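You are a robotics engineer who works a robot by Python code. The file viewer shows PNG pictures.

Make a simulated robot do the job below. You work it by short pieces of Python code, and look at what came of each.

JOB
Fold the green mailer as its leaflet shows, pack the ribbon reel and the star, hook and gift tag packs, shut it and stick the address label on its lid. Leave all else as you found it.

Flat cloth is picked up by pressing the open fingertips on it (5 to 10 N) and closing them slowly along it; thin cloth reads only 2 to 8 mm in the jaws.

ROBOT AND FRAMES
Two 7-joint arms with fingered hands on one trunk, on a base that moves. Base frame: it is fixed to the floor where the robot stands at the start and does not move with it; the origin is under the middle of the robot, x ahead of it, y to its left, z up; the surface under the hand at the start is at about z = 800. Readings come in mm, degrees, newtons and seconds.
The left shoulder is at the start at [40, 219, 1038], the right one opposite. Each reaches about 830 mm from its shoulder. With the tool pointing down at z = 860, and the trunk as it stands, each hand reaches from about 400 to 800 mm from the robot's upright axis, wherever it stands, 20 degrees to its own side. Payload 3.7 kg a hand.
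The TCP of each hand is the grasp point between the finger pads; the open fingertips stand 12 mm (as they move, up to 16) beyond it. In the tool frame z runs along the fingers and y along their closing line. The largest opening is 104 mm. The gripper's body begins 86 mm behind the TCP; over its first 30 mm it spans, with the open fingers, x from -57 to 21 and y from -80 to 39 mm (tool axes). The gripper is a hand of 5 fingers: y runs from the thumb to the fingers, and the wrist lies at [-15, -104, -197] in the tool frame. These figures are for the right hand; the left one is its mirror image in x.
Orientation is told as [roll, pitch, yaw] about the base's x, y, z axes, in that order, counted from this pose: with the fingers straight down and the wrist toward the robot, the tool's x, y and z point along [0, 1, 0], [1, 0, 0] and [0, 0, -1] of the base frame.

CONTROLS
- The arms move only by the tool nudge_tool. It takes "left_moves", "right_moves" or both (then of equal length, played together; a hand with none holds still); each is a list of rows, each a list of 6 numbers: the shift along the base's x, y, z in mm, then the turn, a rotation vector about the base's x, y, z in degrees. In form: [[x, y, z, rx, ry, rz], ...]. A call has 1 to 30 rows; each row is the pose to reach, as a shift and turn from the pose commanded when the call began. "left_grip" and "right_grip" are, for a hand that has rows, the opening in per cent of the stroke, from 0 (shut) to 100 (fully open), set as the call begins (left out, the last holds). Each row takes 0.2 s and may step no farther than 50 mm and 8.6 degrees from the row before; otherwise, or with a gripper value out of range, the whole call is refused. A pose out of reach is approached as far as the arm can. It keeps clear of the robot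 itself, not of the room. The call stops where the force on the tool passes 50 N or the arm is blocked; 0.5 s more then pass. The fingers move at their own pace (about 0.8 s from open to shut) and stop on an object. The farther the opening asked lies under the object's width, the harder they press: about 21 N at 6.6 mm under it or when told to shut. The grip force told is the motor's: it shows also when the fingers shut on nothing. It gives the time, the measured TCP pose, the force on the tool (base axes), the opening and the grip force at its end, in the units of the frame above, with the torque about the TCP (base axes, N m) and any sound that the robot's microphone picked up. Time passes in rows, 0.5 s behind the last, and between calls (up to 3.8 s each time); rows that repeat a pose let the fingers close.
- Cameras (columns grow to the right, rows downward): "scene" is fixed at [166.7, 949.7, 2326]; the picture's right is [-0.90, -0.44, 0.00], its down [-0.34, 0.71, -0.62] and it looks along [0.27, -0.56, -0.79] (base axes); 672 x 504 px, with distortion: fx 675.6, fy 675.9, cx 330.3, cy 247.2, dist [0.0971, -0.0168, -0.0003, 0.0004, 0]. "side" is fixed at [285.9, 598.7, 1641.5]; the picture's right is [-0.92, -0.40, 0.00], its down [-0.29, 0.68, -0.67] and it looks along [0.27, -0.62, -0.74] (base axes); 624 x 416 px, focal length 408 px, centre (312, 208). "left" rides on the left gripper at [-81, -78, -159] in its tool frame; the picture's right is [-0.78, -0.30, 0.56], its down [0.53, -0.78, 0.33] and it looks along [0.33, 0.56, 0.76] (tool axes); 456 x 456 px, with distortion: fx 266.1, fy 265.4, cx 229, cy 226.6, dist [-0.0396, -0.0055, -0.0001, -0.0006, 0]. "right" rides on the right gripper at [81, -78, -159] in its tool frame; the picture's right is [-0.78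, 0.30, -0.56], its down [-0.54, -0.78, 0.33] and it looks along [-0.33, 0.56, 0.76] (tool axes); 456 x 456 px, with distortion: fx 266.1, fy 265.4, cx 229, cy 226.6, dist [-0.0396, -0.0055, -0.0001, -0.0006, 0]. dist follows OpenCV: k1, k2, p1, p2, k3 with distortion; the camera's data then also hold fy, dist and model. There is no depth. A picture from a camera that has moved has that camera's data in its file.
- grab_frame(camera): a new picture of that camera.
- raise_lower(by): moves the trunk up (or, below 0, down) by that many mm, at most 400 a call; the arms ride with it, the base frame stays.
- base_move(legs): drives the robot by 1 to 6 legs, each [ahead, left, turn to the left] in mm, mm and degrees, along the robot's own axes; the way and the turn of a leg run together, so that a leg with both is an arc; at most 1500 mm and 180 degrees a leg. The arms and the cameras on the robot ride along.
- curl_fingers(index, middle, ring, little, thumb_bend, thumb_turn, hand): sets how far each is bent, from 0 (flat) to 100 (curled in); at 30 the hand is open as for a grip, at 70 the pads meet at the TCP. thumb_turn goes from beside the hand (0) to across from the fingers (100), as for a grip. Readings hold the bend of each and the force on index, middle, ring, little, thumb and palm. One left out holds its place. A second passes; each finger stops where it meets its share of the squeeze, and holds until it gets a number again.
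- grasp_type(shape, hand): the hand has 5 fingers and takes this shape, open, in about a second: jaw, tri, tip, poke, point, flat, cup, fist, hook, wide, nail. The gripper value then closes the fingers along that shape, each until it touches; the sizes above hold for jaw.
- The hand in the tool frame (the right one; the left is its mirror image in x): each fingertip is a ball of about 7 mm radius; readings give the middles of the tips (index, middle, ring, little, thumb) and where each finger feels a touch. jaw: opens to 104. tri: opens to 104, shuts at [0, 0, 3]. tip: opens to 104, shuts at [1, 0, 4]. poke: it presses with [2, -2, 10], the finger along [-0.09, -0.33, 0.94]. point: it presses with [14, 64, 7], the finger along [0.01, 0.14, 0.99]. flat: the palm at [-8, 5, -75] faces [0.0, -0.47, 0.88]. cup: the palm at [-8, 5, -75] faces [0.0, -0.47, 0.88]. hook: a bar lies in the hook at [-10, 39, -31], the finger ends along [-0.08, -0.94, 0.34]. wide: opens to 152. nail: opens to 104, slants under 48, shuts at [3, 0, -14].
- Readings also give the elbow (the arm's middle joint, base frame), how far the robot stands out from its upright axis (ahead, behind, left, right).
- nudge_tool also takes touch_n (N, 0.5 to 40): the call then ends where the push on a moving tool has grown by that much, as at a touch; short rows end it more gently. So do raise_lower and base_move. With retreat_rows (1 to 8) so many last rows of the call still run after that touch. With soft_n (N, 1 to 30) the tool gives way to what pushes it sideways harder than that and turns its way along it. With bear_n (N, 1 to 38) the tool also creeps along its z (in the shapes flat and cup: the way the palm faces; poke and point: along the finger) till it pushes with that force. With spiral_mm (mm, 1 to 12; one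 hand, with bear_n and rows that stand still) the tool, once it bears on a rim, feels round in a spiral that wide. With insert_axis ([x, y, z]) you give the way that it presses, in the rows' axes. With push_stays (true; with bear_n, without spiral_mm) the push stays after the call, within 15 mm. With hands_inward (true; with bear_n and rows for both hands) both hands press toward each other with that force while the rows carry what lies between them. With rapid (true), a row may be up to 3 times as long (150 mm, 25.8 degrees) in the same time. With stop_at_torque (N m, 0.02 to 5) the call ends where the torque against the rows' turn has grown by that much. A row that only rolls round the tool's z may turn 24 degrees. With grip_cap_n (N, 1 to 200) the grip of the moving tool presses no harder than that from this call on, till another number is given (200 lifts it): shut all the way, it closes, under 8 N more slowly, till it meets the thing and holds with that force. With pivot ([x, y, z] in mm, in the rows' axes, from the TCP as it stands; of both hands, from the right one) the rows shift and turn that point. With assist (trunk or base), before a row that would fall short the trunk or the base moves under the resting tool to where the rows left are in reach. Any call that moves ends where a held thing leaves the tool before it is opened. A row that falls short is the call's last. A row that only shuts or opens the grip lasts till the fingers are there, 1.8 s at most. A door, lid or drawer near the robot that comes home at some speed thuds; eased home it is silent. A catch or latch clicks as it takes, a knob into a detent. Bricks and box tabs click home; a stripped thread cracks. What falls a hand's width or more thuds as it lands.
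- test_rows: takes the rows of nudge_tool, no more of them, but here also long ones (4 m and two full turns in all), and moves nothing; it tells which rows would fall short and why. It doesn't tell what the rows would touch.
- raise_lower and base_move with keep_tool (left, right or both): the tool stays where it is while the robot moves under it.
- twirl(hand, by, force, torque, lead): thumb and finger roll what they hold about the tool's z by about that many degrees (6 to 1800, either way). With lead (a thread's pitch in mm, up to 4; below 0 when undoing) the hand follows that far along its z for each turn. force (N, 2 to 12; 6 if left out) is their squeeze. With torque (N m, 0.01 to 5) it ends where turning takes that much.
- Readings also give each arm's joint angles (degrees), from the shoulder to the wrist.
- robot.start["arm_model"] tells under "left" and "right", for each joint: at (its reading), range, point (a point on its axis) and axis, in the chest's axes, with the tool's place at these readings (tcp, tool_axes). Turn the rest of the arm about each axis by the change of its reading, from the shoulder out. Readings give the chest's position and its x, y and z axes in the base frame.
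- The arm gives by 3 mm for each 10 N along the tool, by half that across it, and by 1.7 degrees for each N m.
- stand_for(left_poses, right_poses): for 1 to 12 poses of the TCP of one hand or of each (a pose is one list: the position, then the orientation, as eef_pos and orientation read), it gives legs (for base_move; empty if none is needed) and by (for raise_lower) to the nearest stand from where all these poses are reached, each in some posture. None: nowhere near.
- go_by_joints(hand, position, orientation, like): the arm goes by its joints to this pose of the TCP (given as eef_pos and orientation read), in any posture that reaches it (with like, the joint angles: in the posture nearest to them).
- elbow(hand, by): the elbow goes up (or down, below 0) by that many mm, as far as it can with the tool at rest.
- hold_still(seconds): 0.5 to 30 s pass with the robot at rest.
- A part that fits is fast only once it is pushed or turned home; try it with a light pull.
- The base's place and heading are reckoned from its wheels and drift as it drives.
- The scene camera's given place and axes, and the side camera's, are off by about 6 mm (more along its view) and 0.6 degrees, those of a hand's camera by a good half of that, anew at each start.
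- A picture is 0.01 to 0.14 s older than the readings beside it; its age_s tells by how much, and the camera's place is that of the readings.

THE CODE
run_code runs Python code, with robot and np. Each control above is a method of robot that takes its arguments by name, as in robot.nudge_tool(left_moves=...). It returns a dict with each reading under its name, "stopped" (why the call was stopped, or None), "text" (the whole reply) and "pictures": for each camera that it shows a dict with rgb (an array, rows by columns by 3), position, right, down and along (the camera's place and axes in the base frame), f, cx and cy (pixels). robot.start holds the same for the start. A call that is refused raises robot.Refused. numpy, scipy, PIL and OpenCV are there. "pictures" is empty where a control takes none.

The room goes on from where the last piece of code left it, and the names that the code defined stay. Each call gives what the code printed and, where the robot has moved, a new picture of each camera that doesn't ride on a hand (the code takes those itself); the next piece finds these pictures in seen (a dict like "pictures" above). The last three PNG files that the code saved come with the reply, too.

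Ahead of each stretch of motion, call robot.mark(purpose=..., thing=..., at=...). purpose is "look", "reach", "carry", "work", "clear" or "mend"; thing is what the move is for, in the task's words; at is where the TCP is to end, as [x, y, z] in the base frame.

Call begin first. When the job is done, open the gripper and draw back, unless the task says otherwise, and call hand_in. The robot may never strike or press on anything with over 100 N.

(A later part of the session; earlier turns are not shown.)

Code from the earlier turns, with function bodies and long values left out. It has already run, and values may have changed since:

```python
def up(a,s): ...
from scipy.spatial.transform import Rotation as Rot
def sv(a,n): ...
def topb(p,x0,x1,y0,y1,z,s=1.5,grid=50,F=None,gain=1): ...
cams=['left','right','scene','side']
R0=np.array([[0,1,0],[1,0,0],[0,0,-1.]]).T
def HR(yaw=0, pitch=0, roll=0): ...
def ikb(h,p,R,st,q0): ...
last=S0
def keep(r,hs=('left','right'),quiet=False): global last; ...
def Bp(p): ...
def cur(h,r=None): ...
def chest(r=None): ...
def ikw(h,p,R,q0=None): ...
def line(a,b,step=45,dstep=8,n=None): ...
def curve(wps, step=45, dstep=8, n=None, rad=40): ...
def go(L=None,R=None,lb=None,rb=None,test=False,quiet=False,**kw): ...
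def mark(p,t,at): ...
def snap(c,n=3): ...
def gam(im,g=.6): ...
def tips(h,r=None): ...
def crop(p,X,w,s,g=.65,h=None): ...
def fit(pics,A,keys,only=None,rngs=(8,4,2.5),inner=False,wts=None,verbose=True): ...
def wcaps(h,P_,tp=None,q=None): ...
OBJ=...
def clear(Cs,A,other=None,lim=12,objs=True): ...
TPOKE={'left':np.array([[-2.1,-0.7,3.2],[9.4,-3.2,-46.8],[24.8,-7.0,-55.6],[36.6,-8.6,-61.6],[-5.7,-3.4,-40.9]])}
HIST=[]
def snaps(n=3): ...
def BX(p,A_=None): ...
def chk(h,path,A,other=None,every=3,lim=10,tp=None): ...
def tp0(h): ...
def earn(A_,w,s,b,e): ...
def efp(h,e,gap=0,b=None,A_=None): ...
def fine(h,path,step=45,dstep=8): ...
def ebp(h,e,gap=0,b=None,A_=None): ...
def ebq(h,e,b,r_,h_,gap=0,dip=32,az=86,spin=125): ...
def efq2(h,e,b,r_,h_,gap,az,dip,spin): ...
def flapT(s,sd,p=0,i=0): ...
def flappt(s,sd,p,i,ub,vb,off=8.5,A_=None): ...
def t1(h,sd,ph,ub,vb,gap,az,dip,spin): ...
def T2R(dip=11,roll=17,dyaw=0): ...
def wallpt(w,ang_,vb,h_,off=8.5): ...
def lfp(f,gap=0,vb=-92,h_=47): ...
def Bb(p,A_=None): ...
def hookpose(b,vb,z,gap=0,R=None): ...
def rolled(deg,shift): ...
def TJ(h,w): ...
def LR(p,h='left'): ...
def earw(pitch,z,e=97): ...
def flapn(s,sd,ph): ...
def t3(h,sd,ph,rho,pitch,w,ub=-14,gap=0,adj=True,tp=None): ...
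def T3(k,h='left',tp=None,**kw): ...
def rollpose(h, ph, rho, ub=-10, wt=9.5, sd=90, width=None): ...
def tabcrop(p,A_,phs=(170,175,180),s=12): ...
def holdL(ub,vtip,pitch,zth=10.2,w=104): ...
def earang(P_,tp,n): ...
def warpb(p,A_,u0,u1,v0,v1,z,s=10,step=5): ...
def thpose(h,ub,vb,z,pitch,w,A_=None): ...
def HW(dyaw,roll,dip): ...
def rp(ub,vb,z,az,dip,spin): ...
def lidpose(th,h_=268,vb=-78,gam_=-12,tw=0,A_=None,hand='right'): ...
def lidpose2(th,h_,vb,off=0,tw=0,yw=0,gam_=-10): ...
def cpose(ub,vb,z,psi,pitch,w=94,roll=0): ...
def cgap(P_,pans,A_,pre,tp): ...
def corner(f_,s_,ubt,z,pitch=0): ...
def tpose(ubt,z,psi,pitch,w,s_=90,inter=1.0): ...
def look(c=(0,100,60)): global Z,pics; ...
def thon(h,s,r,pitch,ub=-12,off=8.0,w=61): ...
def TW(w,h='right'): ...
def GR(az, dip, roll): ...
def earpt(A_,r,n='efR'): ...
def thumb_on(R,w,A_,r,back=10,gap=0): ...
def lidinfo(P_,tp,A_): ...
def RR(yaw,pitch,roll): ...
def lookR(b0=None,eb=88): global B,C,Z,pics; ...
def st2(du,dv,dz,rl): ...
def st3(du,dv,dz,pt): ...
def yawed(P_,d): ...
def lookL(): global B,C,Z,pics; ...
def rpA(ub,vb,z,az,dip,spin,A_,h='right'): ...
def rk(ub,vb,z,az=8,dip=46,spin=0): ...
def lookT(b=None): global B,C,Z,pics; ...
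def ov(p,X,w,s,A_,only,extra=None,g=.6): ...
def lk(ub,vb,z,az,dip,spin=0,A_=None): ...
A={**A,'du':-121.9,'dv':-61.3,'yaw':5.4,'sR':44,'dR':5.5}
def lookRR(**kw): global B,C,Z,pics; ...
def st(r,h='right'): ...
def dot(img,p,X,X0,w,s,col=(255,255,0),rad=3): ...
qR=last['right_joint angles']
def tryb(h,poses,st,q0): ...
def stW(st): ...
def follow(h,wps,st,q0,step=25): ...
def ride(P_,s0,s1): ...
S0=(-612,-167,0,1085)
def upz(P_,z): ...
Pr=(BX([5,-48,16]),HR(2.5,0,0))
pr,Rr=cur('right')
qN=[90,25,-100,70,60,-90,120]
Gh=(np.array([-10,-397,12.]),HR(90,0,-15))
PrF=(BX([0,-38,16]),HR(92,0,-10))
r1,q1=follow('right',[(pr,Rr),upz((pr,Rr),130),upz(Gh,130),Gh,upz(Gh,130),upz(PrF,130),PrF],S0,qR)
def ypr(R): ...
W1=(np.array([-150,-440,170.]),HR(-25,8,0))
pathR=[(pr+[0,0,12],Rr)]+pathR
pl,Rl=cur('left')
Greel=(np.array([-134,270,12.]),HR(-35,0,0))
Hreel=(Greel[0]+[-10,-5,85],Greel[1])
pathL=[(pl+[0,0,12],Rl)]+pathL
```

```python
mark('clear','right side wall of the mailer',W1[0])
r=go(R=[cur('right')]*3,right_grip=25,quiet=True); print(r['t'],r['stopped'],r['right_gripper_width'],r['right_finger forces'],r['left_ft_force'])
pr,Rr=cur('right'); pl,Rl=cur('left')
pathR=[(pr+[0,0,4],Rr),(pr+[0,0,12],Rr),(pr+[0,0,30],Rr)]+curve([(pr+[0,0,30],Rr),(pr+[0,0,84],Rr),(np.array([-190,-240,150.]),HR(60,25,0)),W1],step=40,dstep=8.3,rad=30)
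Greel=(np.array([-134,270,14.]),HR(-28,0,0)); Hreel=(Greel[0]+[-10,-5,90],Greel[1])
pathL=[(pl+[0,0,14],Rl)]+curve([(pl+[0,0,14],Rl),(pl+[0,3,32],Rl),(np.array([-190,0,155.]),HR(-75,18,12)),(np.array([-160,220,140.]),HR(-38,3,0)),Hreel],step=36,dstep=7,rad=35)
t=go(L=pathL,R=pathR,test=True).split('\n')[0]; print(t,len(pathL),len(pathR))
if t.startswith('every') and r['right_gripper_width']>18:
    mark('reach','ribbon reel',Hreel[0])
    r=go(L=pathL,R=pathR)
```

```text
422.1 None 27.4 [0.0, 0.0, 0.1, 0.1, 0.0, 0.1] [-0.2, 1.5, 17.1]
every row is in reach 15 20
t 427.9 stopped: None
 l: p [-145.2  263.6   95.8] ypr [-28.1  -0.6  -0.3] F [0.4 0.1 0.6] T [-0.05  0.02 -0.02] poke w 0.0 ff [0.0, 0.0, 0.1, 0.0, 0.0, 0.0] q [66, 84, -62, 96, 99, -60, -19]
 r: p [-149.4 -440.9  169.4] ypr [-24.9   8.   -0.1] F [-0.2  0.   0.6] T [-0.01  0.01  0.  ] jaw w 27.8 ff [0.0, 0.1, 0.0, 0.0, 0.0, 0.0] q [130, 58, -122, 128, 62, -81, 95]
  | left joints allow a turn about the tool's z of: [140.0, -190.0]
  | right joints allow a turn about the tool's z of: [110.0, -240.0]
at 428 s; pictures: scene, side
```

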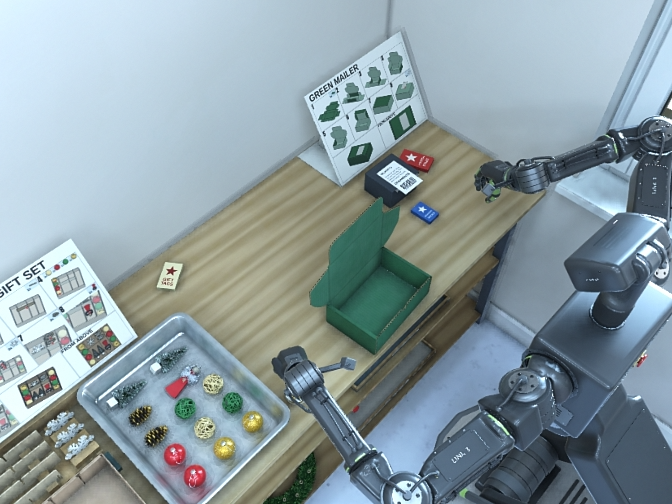

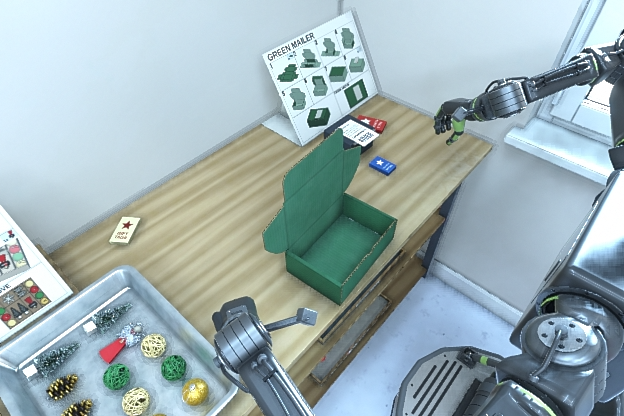

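```python
print(Bp(last['right_elbow']),Bp(last['left_elbow']))
r=keep(robot.grasp_type(shape='tri',hand='left')); print(r['left_fingertips'])
Z=snaps(4); pics=[Z[k] for k in cams]
A=fit([Z['scene'],Z['side']],A,['du','dv','yaw','b'],rngs=(8,5,3,2),only=['base','b','l','t','dL','dR','f','sL','sR'])
sv(np.hstack([up(gam(Z['left']['rgb']),2),up(gam(Z['right']['rgb']),2)]),'a.png')
sv(np.hstack([ov(Z['scene'],BX([0,0,100]),200,4,A,None),ov(Z['side'],BX([0,0,100]),200,4,A,None)]),'b.png')
sv(topb(Z['left'],-200,-60,200,340,815,s=5,grid=10),'c.png')
```

```text
[-426.00842724 -647.26716535  396.2       ] [-520.35256581  364.16668     274.2       ]
t 428.8 stopped: None
 l: p [-145.3  263.7   95.9] ypr [-28.1  -0.6  -0.2] F [ 0.2 -0.8 -0.1] T [ 0.   -0.01 -0.02] tri w 95.5 ff [0.1, 0.1, 0.0, 0.1, 0.0, 0.0] q [66, 84, -62, 96, 99, -60, -19]
 r: p [-149.4 -440.9  169.4] ypr [-24.9   8.   -0.1] F [0.3 0.5 0.8] T [-0.01  0.01 -0.02] jaw w 27.8 ff [0.0, 0.0, 0.0, 0.0, 0.0, 0.0] q [130, 58, -122, 128, 62, -81, 95]
[[-6.0, 51.6, 4.8], [8.8, 51.9, 5.7], [24.8, -7.0, -56.0], [36.8, -8.8, -62.0], [-1.8, -56.1, 2.4]]
fit {'du': (-115.8, 0.2), 'dv': (-54.3, 0.2), 'yaw': (4.2, 0.1), 'b': (88.2, 0.1)} n [150, 143] med 0.27
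at 429 s; pictures: scene, side, a.png, b.png, c.png
```

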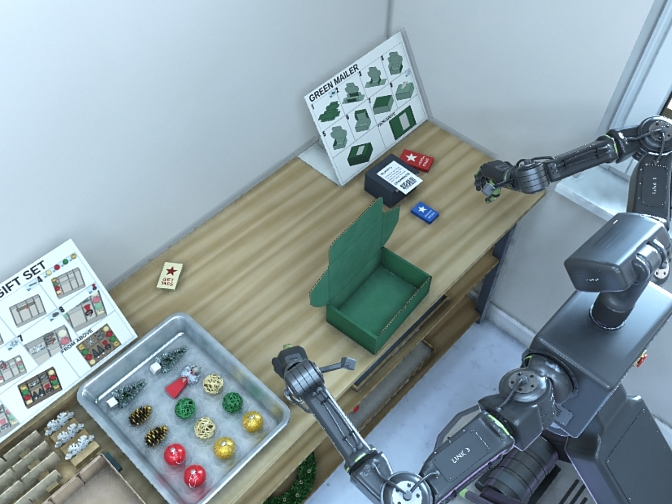

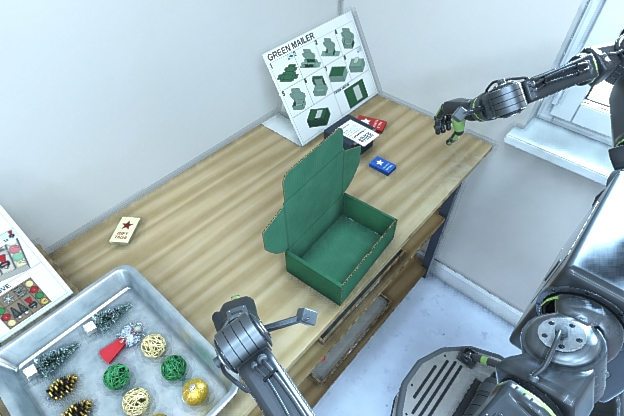

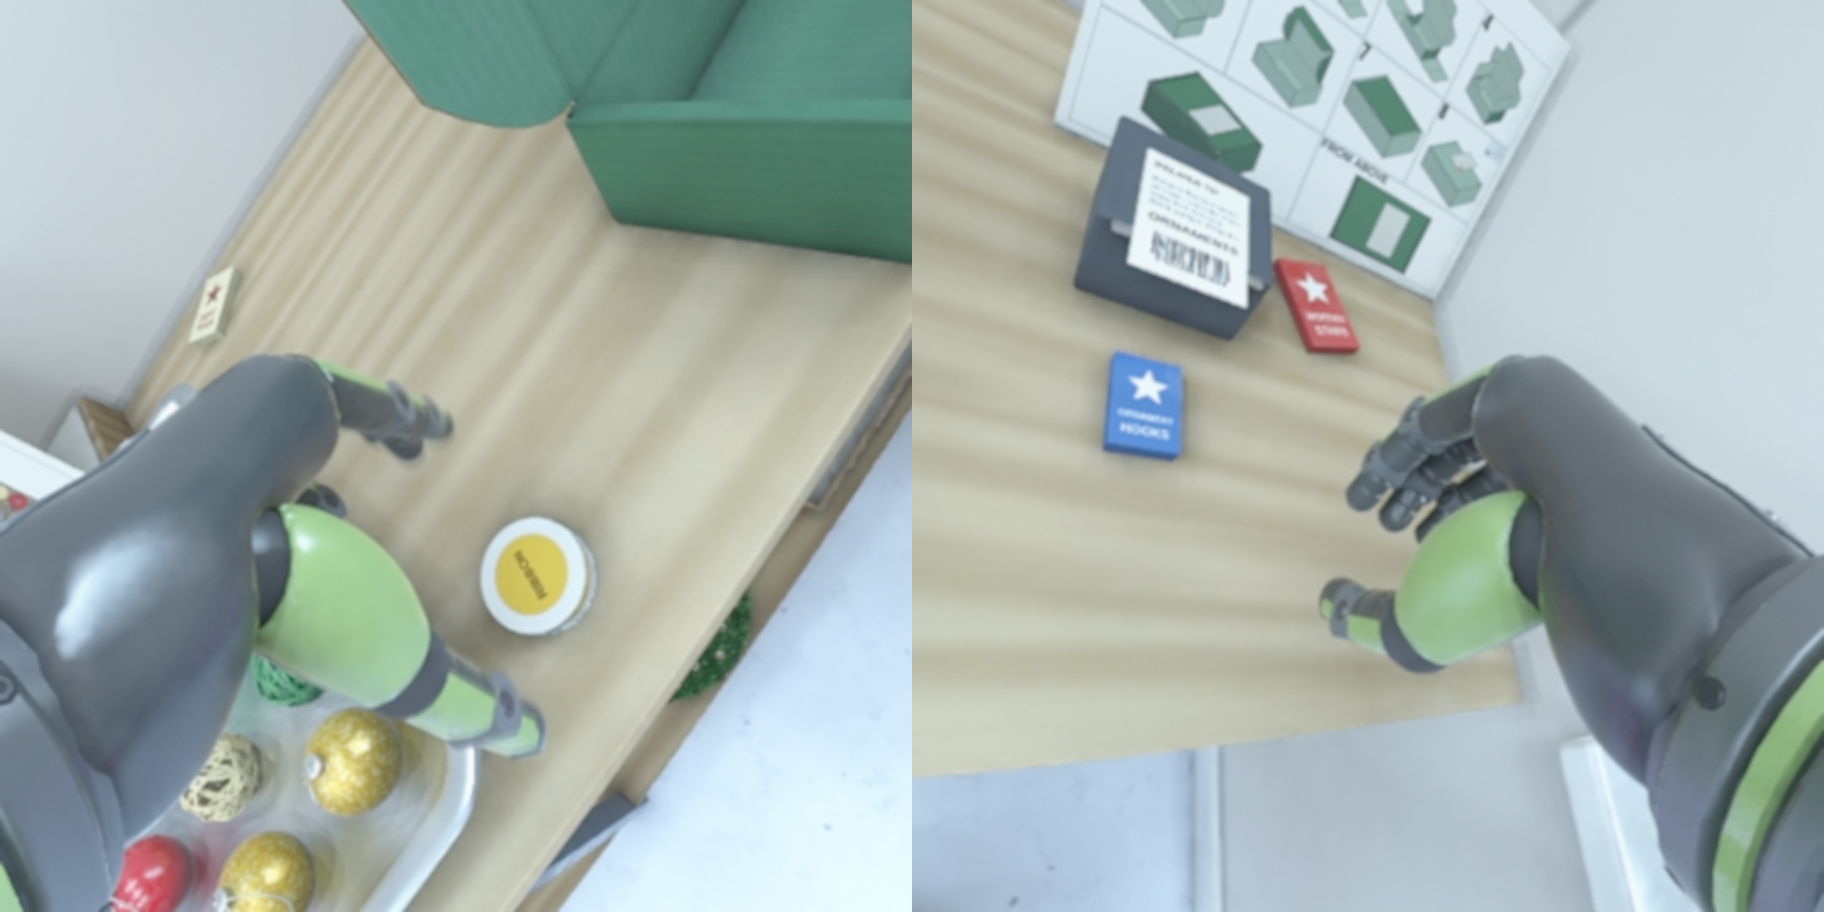

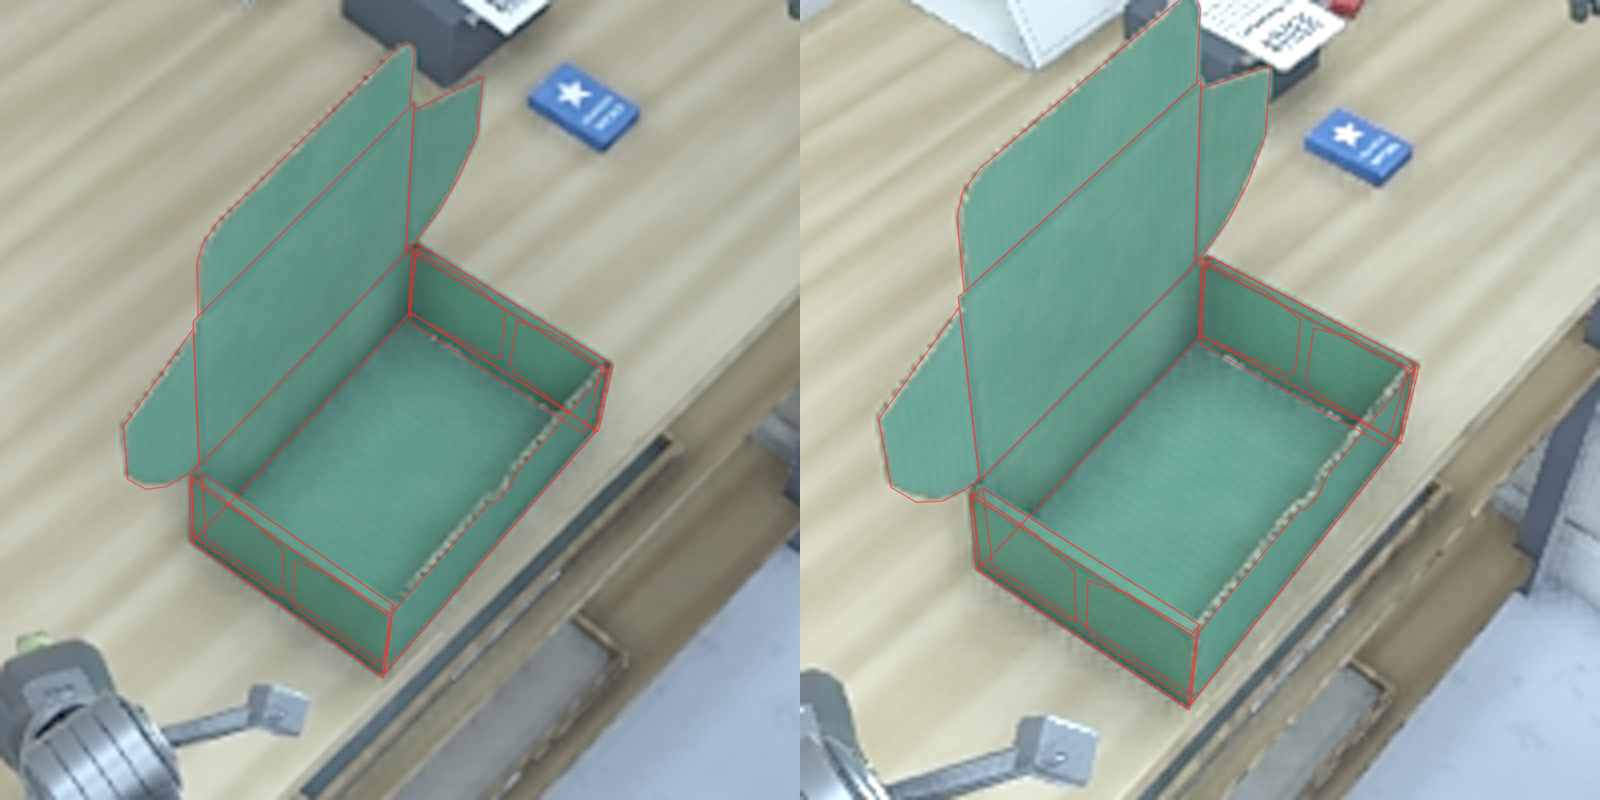

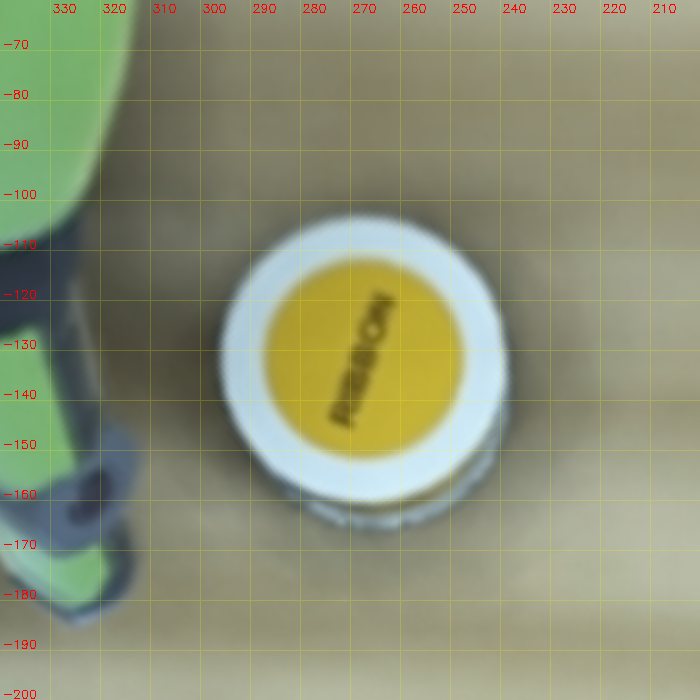

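```python
Greel=(np.array([-132,268.5,13.]),HR(-28,2,0))
tpl=np.array(last['left_fingertips']); tq=tpl.copy(); tq[:2,1]=43; tq[4,1]=-45
print(clear(wcaps('left',Greel,tp=tq),A,lim=25))
pathL=curve([cur('left'),(Greel[0]+[0,0,45],Greel[1]),Greel],step=22,dstep=6,rad=20); pathL+= [Greel]
W2_=(np.array([-50,-455,165.]),HR(-55,3,3))
pathR=line(cur('right'),W2_,n=len(pathL))
print(go(L=pathL,R=pathR,test=True).split('\n')[0],len(pathL))
mark('reach','ribbon reel',Greel[0])
r=go(L=pathL,R=pathR,left_grip=72,right_grip=74)
print(Bp(r['right_elbow']).round(),tips('left').round(1).tolist())
Zl=snap('left',2); sv(crop(Zl,Greel[0],200,4),'a.png')
```

```text
{'i3-reel': 1.3, 'm3-table': 1.8, 't3-table': 1.8, 'i3-table': 2.7, 't3-reel': 4.3, 'l2-tray': 6.7, 'l3-tray': 7.7}
every row is in reach 5
t 431.2 stopped: None
 l: p [-131.8  269.3   12.6] ypr [-28.1   1.8  -0.3] F [-0.2  0.3  0.1] T [ 0.01 -0.02  0.02] tri w 76.2 ff [0.0, 0.1, 0.1, 0.0, 0.1, 0.0] q [56, 82, -66, 92, 102, -45, -26]
 r: p [ -49.3 -455.2  166. ] ypr [-54.8   3.    2.8] F [ 0.2 -0.  -0.2] T [ 0.05 -0.02  0.04] jaw w 76.3 ff [0.0, 0.0, 0.0, 0.0, 0.0, 0.0] q [121, 39, -121, 95, 74, -86, 108]
  | left joints allow a turn about the tool's z of: [140.0, -190.0]
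  | right joints allow a turn about the tool's z of: [90.0, -180.0]
[-348. -578.  409.] [[-96.6, 240.3, 10.1], [-90.1, 256.3, 10.4], [-128.0, 295.5, 68.5], [-123.4, 307.3, 73.7], [-173.1, 290.6, 7.9]]
at 431 s; pictures: scene, side, a.png
```

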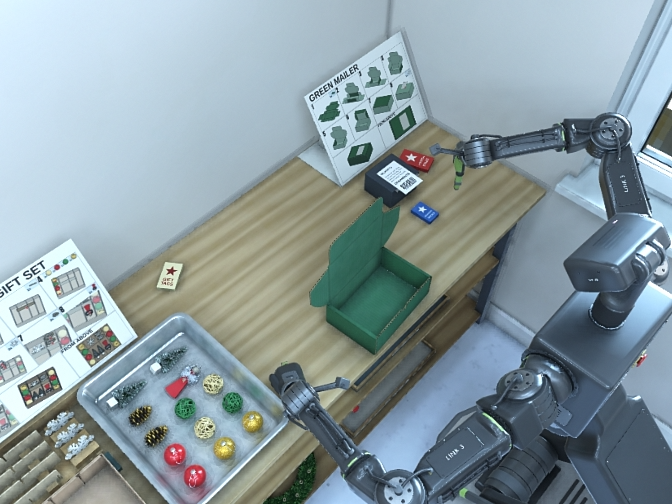

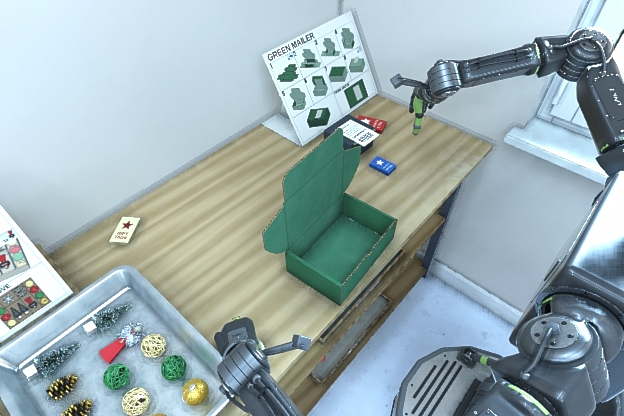

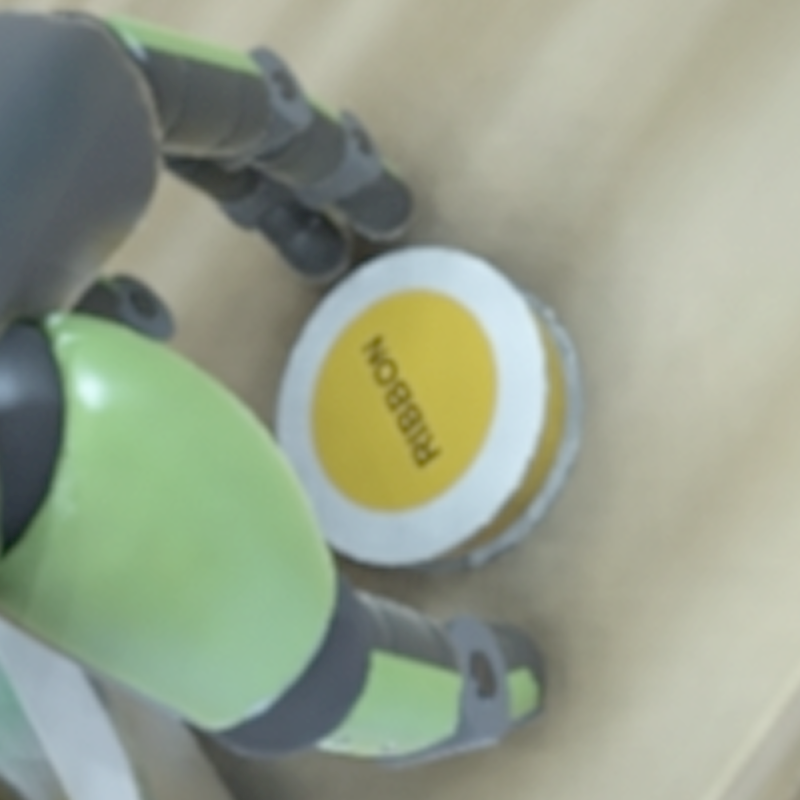

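```python
r=go(L=[cur('left')]*4,left_grip=0,grip_cap_n=10)
tq=np.array(r['left_fingertips']); print(tq.tolist())
pl,Rl=cur('left')
Preel=(BX([3,45,16.5]),HR(-15,2,0))
pathL=curve([(pl,Rl),(pl+[0,0,45],Rl),(np.array([-135,200,120.]),HR(-25,2,0)),upz(Preel,125),upz(Preel,40),Preel],step=38,dstep=6,rad=40)
pathL=[(pl+[0,0,10],Rl)]+pathL[:-1]+[upz(Preel,26),upz(Preel,19),Preel]
chk('left',pathL,A,every=1,lim=20,tp=tq)
print(go(L=pathL,test=True).split('\n')[0])
```

```text
t 433.5 stopped: None
 l: p [-131.9  269.4   12.7] ypr [-28.1   1.9  -0.2] F [-0.1  0.5  0.8] T [ 0.01 -0.01 -0.02] tri w 48.6 ff [5.4, 5.0, 0.0, 0.1, 10.6, 0.0] q [56, 82, -66, 92, 102, -45, -26]
 r: p [ -49.2 -455.3  166.1] ypr [-54.8   3.    2.8] F [-0.2  1.1 -0.3] T [ 0.03 -0.02 -0.01] jaw w 76.3 ff [0.0, 0.0, 0.1, 0.0, 0.1, 0.0] q [121, 39, -121, 95, 74, -86, 108]
  | left joints allow a turn about the tool's z of: [140.0, -190.0]
[[-8.8, 30.2, 3.9], [9.0, 28.0, 2.3], [25.4, -7.3, -60.3], [35.8, -8.1, -66.7], [0.5, -35.3, 2.9]]
l 0 [-132.  269.   23.] e0 m53 [48, 81, -54, 91, 100, -48, -26] {'t3-reel': -4.1, 'i3-reel': -3.2, 'm3-reel': -1.3, 'l2-tray': 11.1, 'i2-reel': 11.3, 't3-table': 11.4, 'l3-tray': 12.1}
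l 1 [-132.  267.   49.] e0 m51 [45, 81, -46, 93, 98, -53, -23] {}
l 2 [-133.  246.   78.] e0 m47 [46, 80, -42, 97, 94, -57, -16] {}
l 3 [-134.  219.  102.] e0 m42 [49, 79, -41, 102, 89, -61, -7] {}
l 4 [-133.  186.  117.] e0 m37 [55, 77, -44, 107, 84, -64, 3] {}
l 5 [-131.  151.  121.] e0 m33 [61, 74, -50, 111, 79, -65, 13] {}
l 6 [-127.  115.  122.] e0 m30 [68, 70, -58, 114, 74, -67, 22] {'m1-dL': 19.7}
l 7 [-124.   79.  123.] e0 m28 [74, 66, -65, 116, 69, -69, 32] {'m1-dL': 19.7}
l 8 [-121.   42.  124.] e0 m27 [80, 60, -71, 117, 65, -71, 41] {'m1-l': 19.1, 'm2-l': 19.6}
l 9 [-118.    7.  119.] e0 m27 [83, 55, -76, 117, 62, -72, 49] {'m1-l': 18.1, 'm2-l': 18.6}
l 10 [-116.   -9.   89.] e0 m27 [79, 52, -78, 117, 56, -72, 53] {'m1-l': 16.8, 'm2-l': 17.3}
l 11 [-116.   -9.   53.] e0 m27 [72, 52, -76, 117, 50, -70, 53] {'m1-l': 15.7, 'm2-l': 16.2, 'm1-b': 17.4, 'm2-b': 17.8}
l 12 [-116.   -9.   26.] e0 m28 [67, 51, -74, 116, 46, -68, 53] {'t3-base': 12.0, 'i3-base': 13.5, 't3-table': 14.7, 'm1-b': 14.9, 'm3-base': 15.0, 'm2-b': 15.4, 'i3-table': 16.2}
l 13 [-116.   -9.   19.] e0 m29 [64, 51, -73, 115, 44, -68, 52] {'t3-base': 5.0, 'i3-base': 6.5, 't3-table': 7.7, 'm3-base': 8.0, 'i3-table': 9.2, 'm3-table': 10.7, 'm1-b': 14.6}
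l 14 [-116.   -9.   16.] e0 m29 [64, 51, -72, 115, 44, -68, 52] {'t3-base': 2.5, 'i3-base': 4.0, 't3-table': 5.2, 'm3-base': 5.5, 'i3-table': 6.7, 'm3-table': 8.2, 'm1-b': 14.6}
every row is in reach
at 434 s; pictures: scene, side
```

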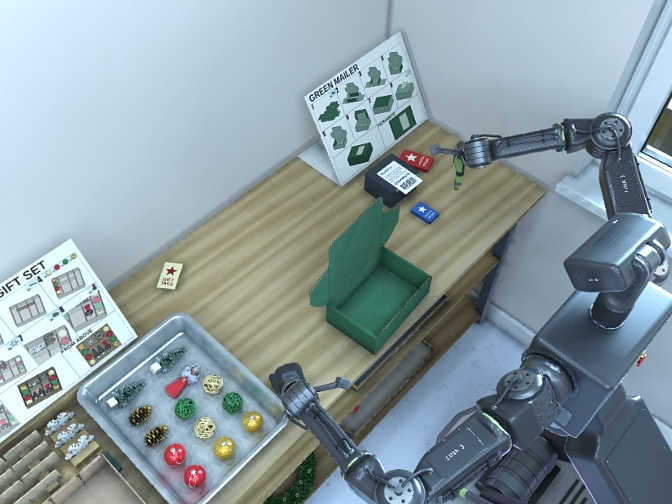

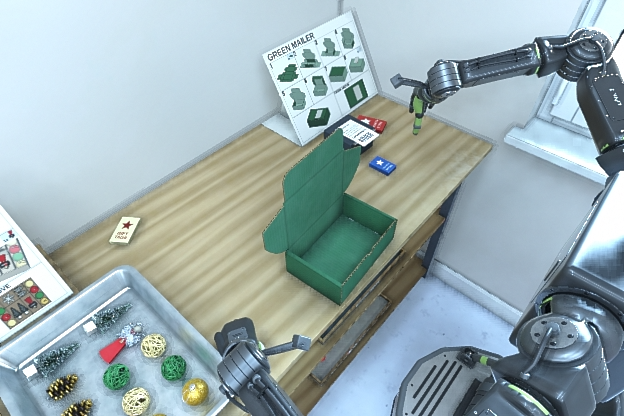

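```python
Preel=(BX([-2,47,16.0]),HR(-15,2,0))
pathL=curve([(pl,Rl),(pl+[0,0,45],Rl),(np.array([-138,200,120.]),HR(-25,2,0)),upz(Preel,125),upz(Preel,40),Preel],step=38,dstep=6,rad=40)
pathL=[(pl+[0,0,10],Rl)]+pathL[:-1]+[upz(Preel,26),upz(Preel,19),Preel]
mark('carry','ribbon reel',Preel[0])
r=go(L=pathL)
Zl=snap('left',2); sv(up(gam(Zl['rgb']),2),'a.png')
```

```text
t 437.5 stopped: None
 l: p [-121.1   -8.1   15.7] ypr [-15.2   2.    0. ] F [-0.1 -0.  -0.4] T [-0.03 -0.03 -0.02] tri w 47.5 ff [5.6, 4.9, 0.0, 0.2, 10.1, 0.1] q [63, 51, -72, 117, 44, -69, 52]
 r: p [ -50.5 -455.   164.9] ypr [-54.8   3.    2.8] F [-0.2  0.2  0.1] T [-0.01 -0.01  0.01] jaw w 76.3 ff [0.0, 0.0, 0.1, 0.0, 0.0, 0.1] q [121, 39, -121, 95, 74, -86, 108]
  | left joints allow a turn about the tool's z of: [210.0, -120.0]
at 438 s; pictures: scene, side, a.png
```

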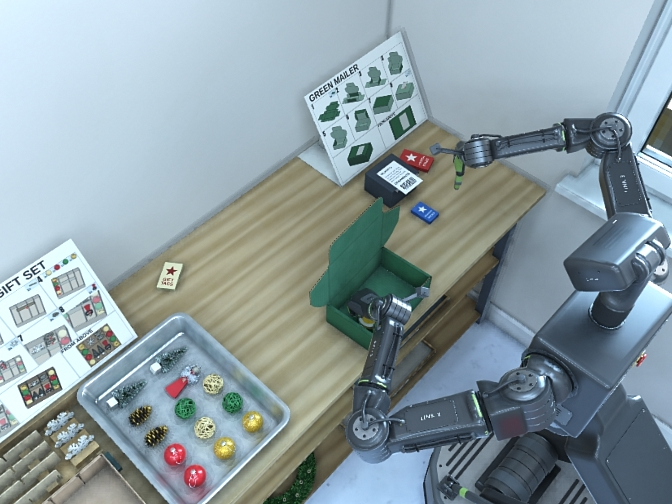

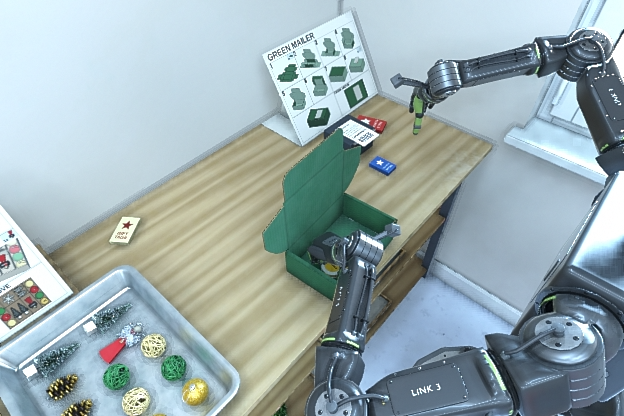

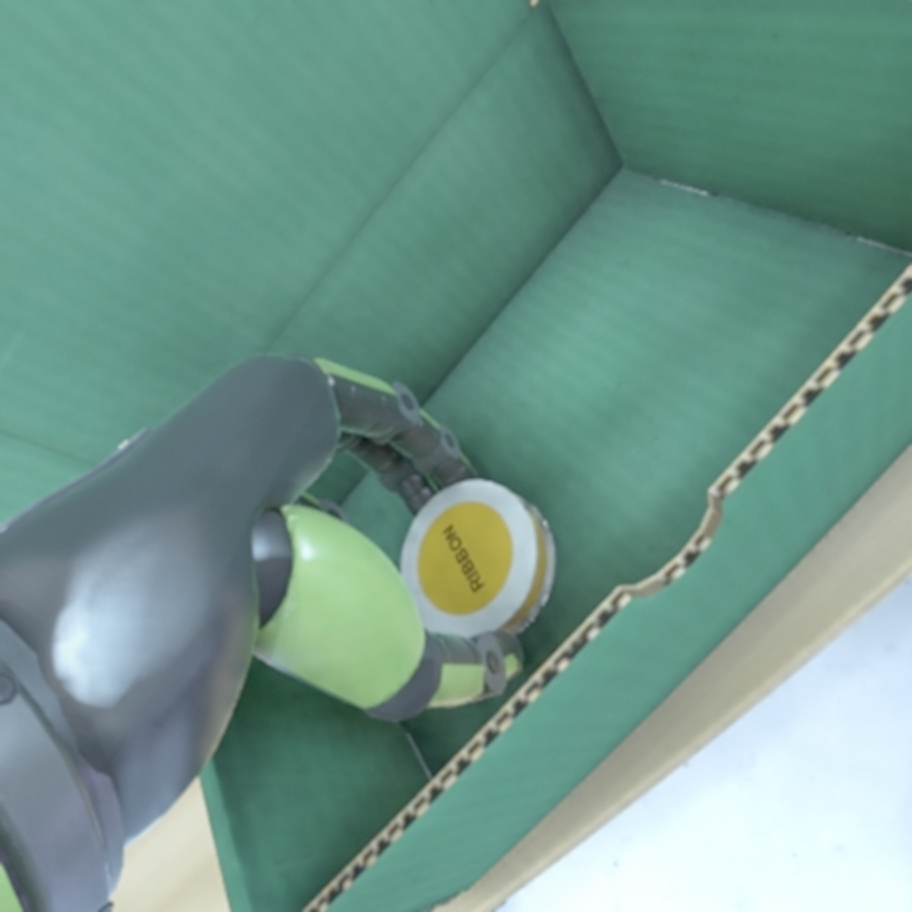

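```python
pl,Rl=cur('left')
WL=(np.array([-345,385,165.]),HR(25,5,0))
pathL=[(pl,Rl),(pl+[0,0,2],Rl),(pl+[0,0,16],Rl)]+curve([(pl+[0,0,16],Rl),(pl+[-5,0,115],Rl),(np.array([-220,200,160.]),HR(0,5,0)),WL],step=42,dstep=6,rad=35)
print(go(L=pathL,test=True).split('\n')[0],len(pathL))
mark('clear','ribbon reel',WL[0])
r=go(L=[(pl,Rl)]*2,left_grip=64,quiet=True); print(r['stopped'],r['left_gripper_width'],r['left_finger forces'])
if r['left_gripper_width']>58:
    r=go(L=pathL[2:])
    mark('reach','star pack',[35,-455,165])
    r=keep(robot.base_move(legs=[[85,0,0]]))
    print(Bp([*r['robot x, y, heading'][:2],0]),r['robot x, y, heading'],Bp(r['right_elbow']))
```

```text
every row is in reach 16
None 68.8 [0.1, 0.0, 0.0, 0.1, 0.0, 0.1]
t 442.9 stopped: None
 l: p [-346.5  385.4  166.4] ypr [25.1  4.9 -0.2] F [-0.  -0.6 -0.1] T [ 0.   -0.01 -0.01] tri w 68.8 ff [0.1, 0.0, 0.1, 0.0, 0.1, 0.0] q [77, 130, -70, 124, 85, -55, 26]
 r: p [ -50.2 -454.6  165.9] ypr [-54.8   3.    2.9] F [ 0.4  0.9 -0.6] T [ 0.02  0.01 -0.03] jaw w 76.3 ff [0.1, 0.0, 0.0, 0.1, 0.0, 0.0] q [121, 39, -121, 95, 74, -86, 108]
  | left joints allow a turn about the tool's z of: [120.0, -180.0]
t 444.6 stopped: None
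 l: p [-260.5  384.6  167.3] ypr [25.2  4.8 -0.2] F [1.1 0.8 0.5] T [ 0.01 -0.03 -0.04] tri w 68.8 ff [0.0, 0.0, 0.0, 0.0, 0.0, 0.1] q [77, 130, -70, 124, 85, -55, 26]
 r: p [  35.1 -456.1  166.2] ypr [-54.8   3.    2.9] F [ 0.6  0.6 -0.3] T [-0.01 -0.03  0.01] jaw w 76.3 ff [0.0, 0.0, 0.0, 0.0, 0.1, 0.0] q [121, 39, -121, 94, 74, -86, 108]
[-529.00389054 -164.54912701 -800.        ] [40.2, 38.1, -18.4] [-263.54986812 -571.5934145   409.2       ]
at 445 s; pictures: scene, side
```

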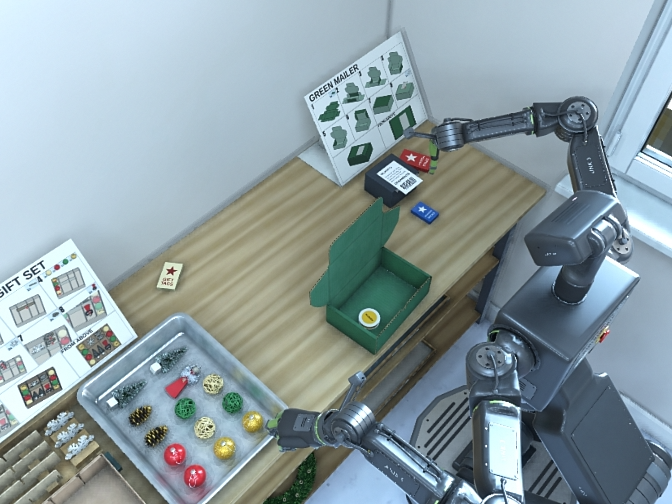

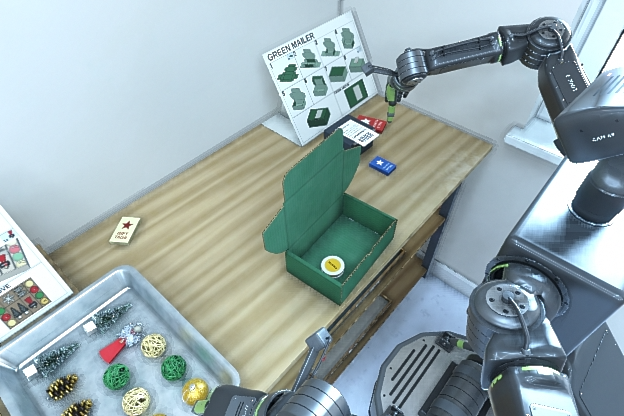

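```python
print(chest()[0])
Z=snaps(4)
Zprev=[h for h in HIST if abs(h[0]-428.8)<.1][0][1]
sv(up(gam(Z['right']['rgb']),2),'a.png')
sv(np.hstack([topb(Z['right'],70,240,-620,-450,812,s=4,grid=10),topb(Zprev['right'],70,240,-620,-450,812,s=4,grid=10)]),'b.png')
sv(np.hstack([topb(Z['right'],-70,70,-470,-330,812,s=4,grid=10),topb(Zprev['right'],-70,70,-470,-330,812,s=4,grid=10),topb(Z['side'],-70,70,-470,-330,812,s=4,grid=10)]),'c.png')
```

```text
[-527.44103655 -167.09028568  284.3       ]
at 445 s; pictures: a.png, b.png, c.png
```

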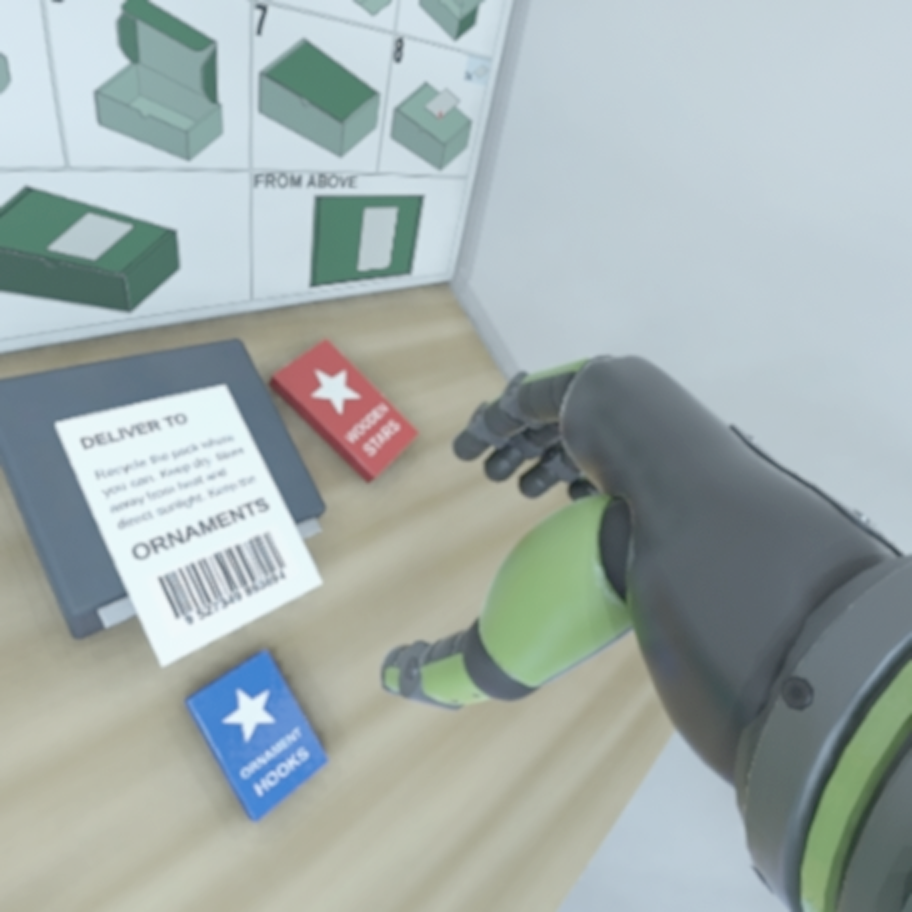

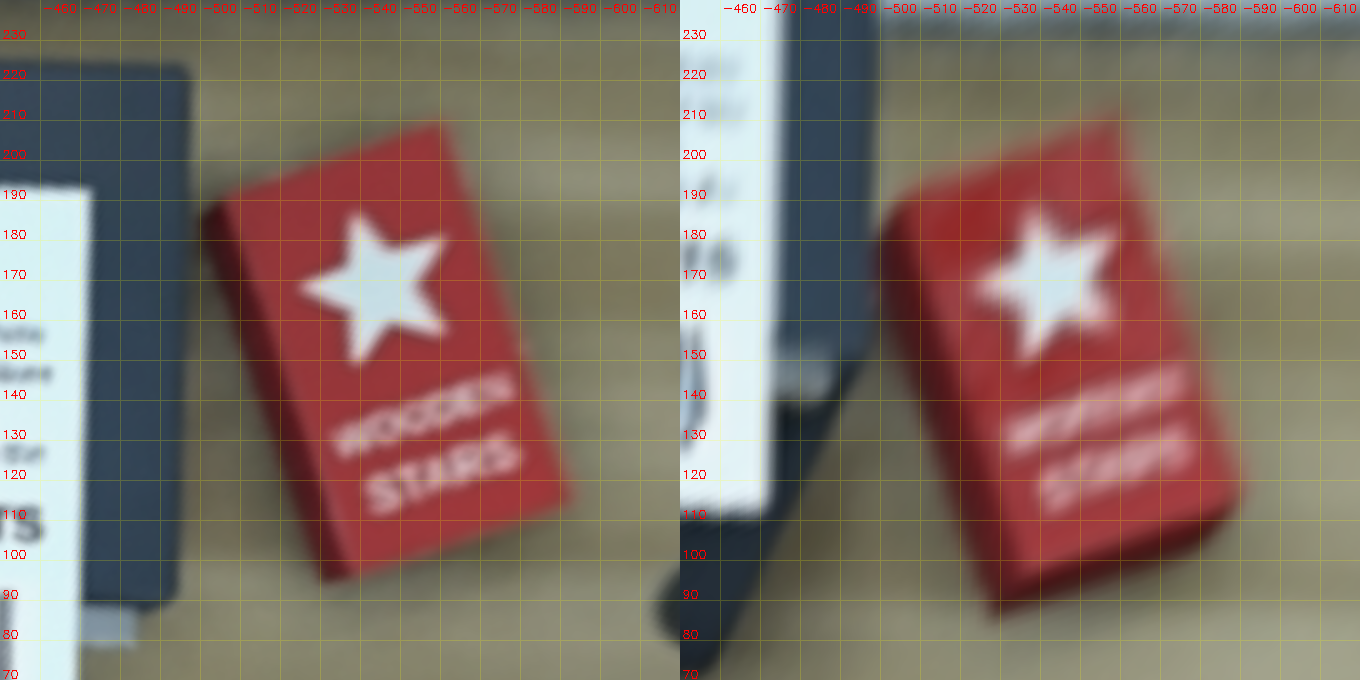

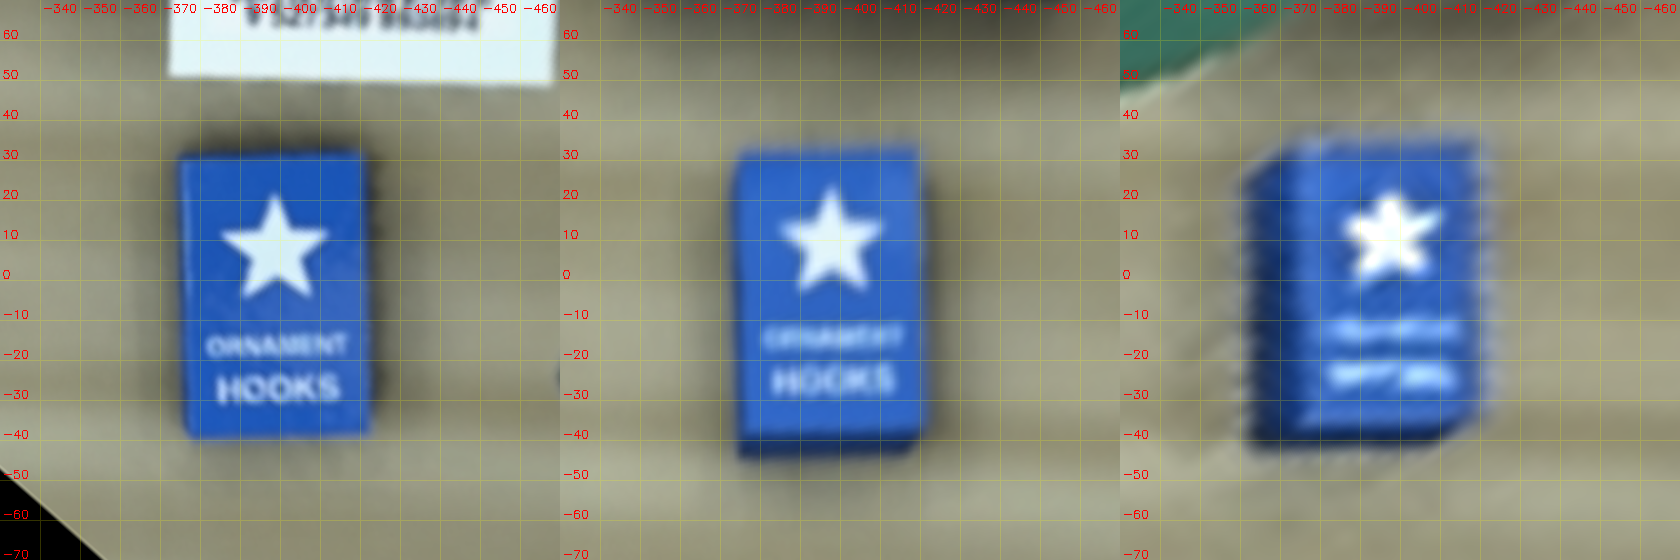

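```python
OBJ.pop('reel'); OBJ.pop('star'); OBJ['hook']=([-39,-422,0],[33,-375,14])
Gs=(np.array([149,-548.5,13.]),HR(-71.3,1,4))
pr,Rr=cur('right')
pathR=curve([(pr,Rr),(np.array([135,-545,135.]),Gs[1]),upz(Gs,45),Gs],step=35,dstep=6,rad=30); pathR=pathR[:-1]+[upz(Gs,20),Gs]
chk('right',pathR,A,every=1,lim=30,tp=np.array(last['right_fingertips']))
print(go(R=pathR,test=True))
```

```text
r 0 [  58. -477.  159.] e0 m20 [105, 41, -101, 86, 62, -95, 102] {}
r 1 [  81. -497.  152.] e0 m21 [102, 39, -98, 78, 60, -94, 99] {}
r 2 [ 104. -518.  145.] e0 m22 [99, 36, -95, 68, 58, -93, 96] {}
r 3 [ 127. -537.  134.] e0 m24 [95, 33, -91, 56, 54, -91, 92] {}
r 4 [ 139. -546.  107.] e0 m26 [90, 30, -86, 49, 50, -89, 91] {}
r 5 [ 144. -547.   76.] e0 m28 [86, 28, -82, 46, 46, -87, 90] {'t3-disp': 29.7}
r 6 [ 148. -548.   45.] e0 m31 [81, 27, -78, 43, 41, -84, 90] {'t2-disp': 25.6, 't3-disp': 27.4}
r 7 [ 149. -548.   20.] e0 m33 [78, 25, -75, 40, 37, -82, 90] {'t3-table': 9.7, 'm3-table': 9.8, 'i3-table': 10.3, 'r3-table': 11.7, 'm2-table': 23.6, 'l3-table': 24.8, 't2-disp': 25.8}
r 8 [ 149. -548.   13.] e0 m33 [76, 25, -72, 40, 35, -82, 89] {'t3-table': 2.7, 'm3-table': 2.8, 'i3-table': 3.3, 'r3-table': 4.7, 'm2-table': 16.6, 'l3-table': 17.8, 'i2-table': 19.4}
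every row is in reach
right fingertips at the last pose, as now bent (base frame): [[574.0, -581.0, 810.0], [557.0, -582.0, 809.0], [540.0, -582.0, 811.0], [524.0, -583.0, 824.0], [567.0, -489.0, 809.0]]
at 445 s; pictures: scene, side
```

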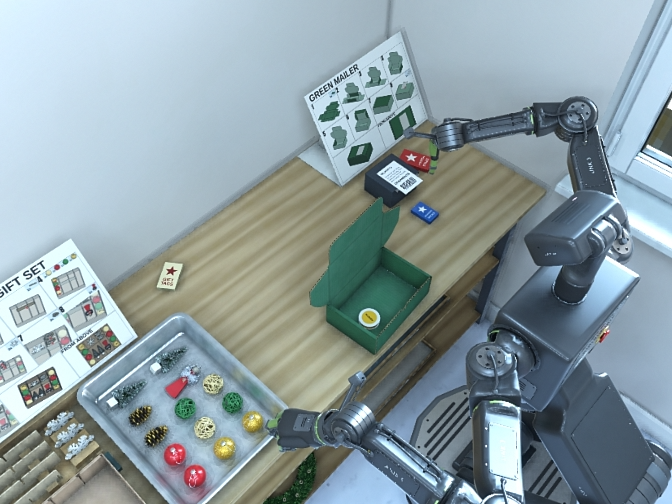

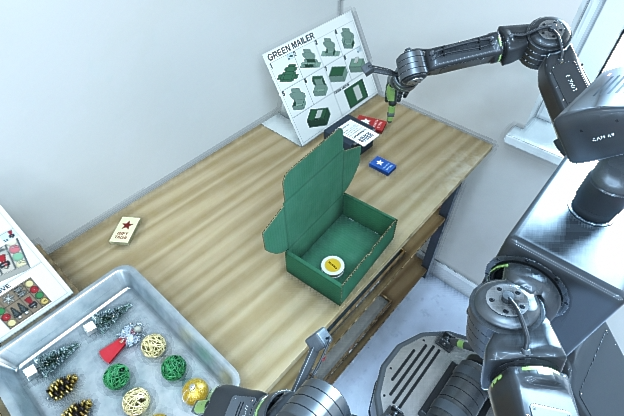

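```python
Gs=(np.array([154,-547,12.7]),HR(-71.3,1,4))
pathR=curve([(pr,Rr),(np.array([140,-543,135.]),Gs[1]),upz(Gs,45),Gs],step=35,dstep=6,rad=30); pathR=pathR[:-1]+[upz(Gs,20),Gs]
mark('reach','star pack',Gs[0])
r=go(R=pathR)
Zr=snap('right',2); sv(crop(Zr,Gs[0],240,3.5),'a.png'); print(tips('right').round(1).tolist())
```

```text
t 447.0 stopped: None
 l: p [-260.5  384.8  167.1] ypr [25.2  4.8 -0.2] F [-0.3 -0.2 -0.8] T [-0.01  0.02 -0.01] tri w 68.8 ff [0.0, 0.1, 0.0, 0.1, 0.0, 0.1] q [77, 130, -70, 124, 85, -55, 26]
 r: p [ 155.5 -547.3   13.3] ypr [-71.    1.1   3.9] F [-0.7  0.4  1.3] T [-0.03 -0.02  0.02] jaw w 76.3 ff [0.0, 0.6, 0.0, 0.0, 0.1, 0.0] q [92, 22, -121, 38, 75, -69, 97]
  | right joints allow a turn about the tool's z of: [10.0, -70.0]
[[176.9, -587.7, 10.6], [161.0, -594.1, 10.2], [143.9, -600.0, 12.2], [130.0, -605.3, 25.3], [140.4, -503.1, 10.1]]
at 447 s; pictures: scene, side, a.png
```

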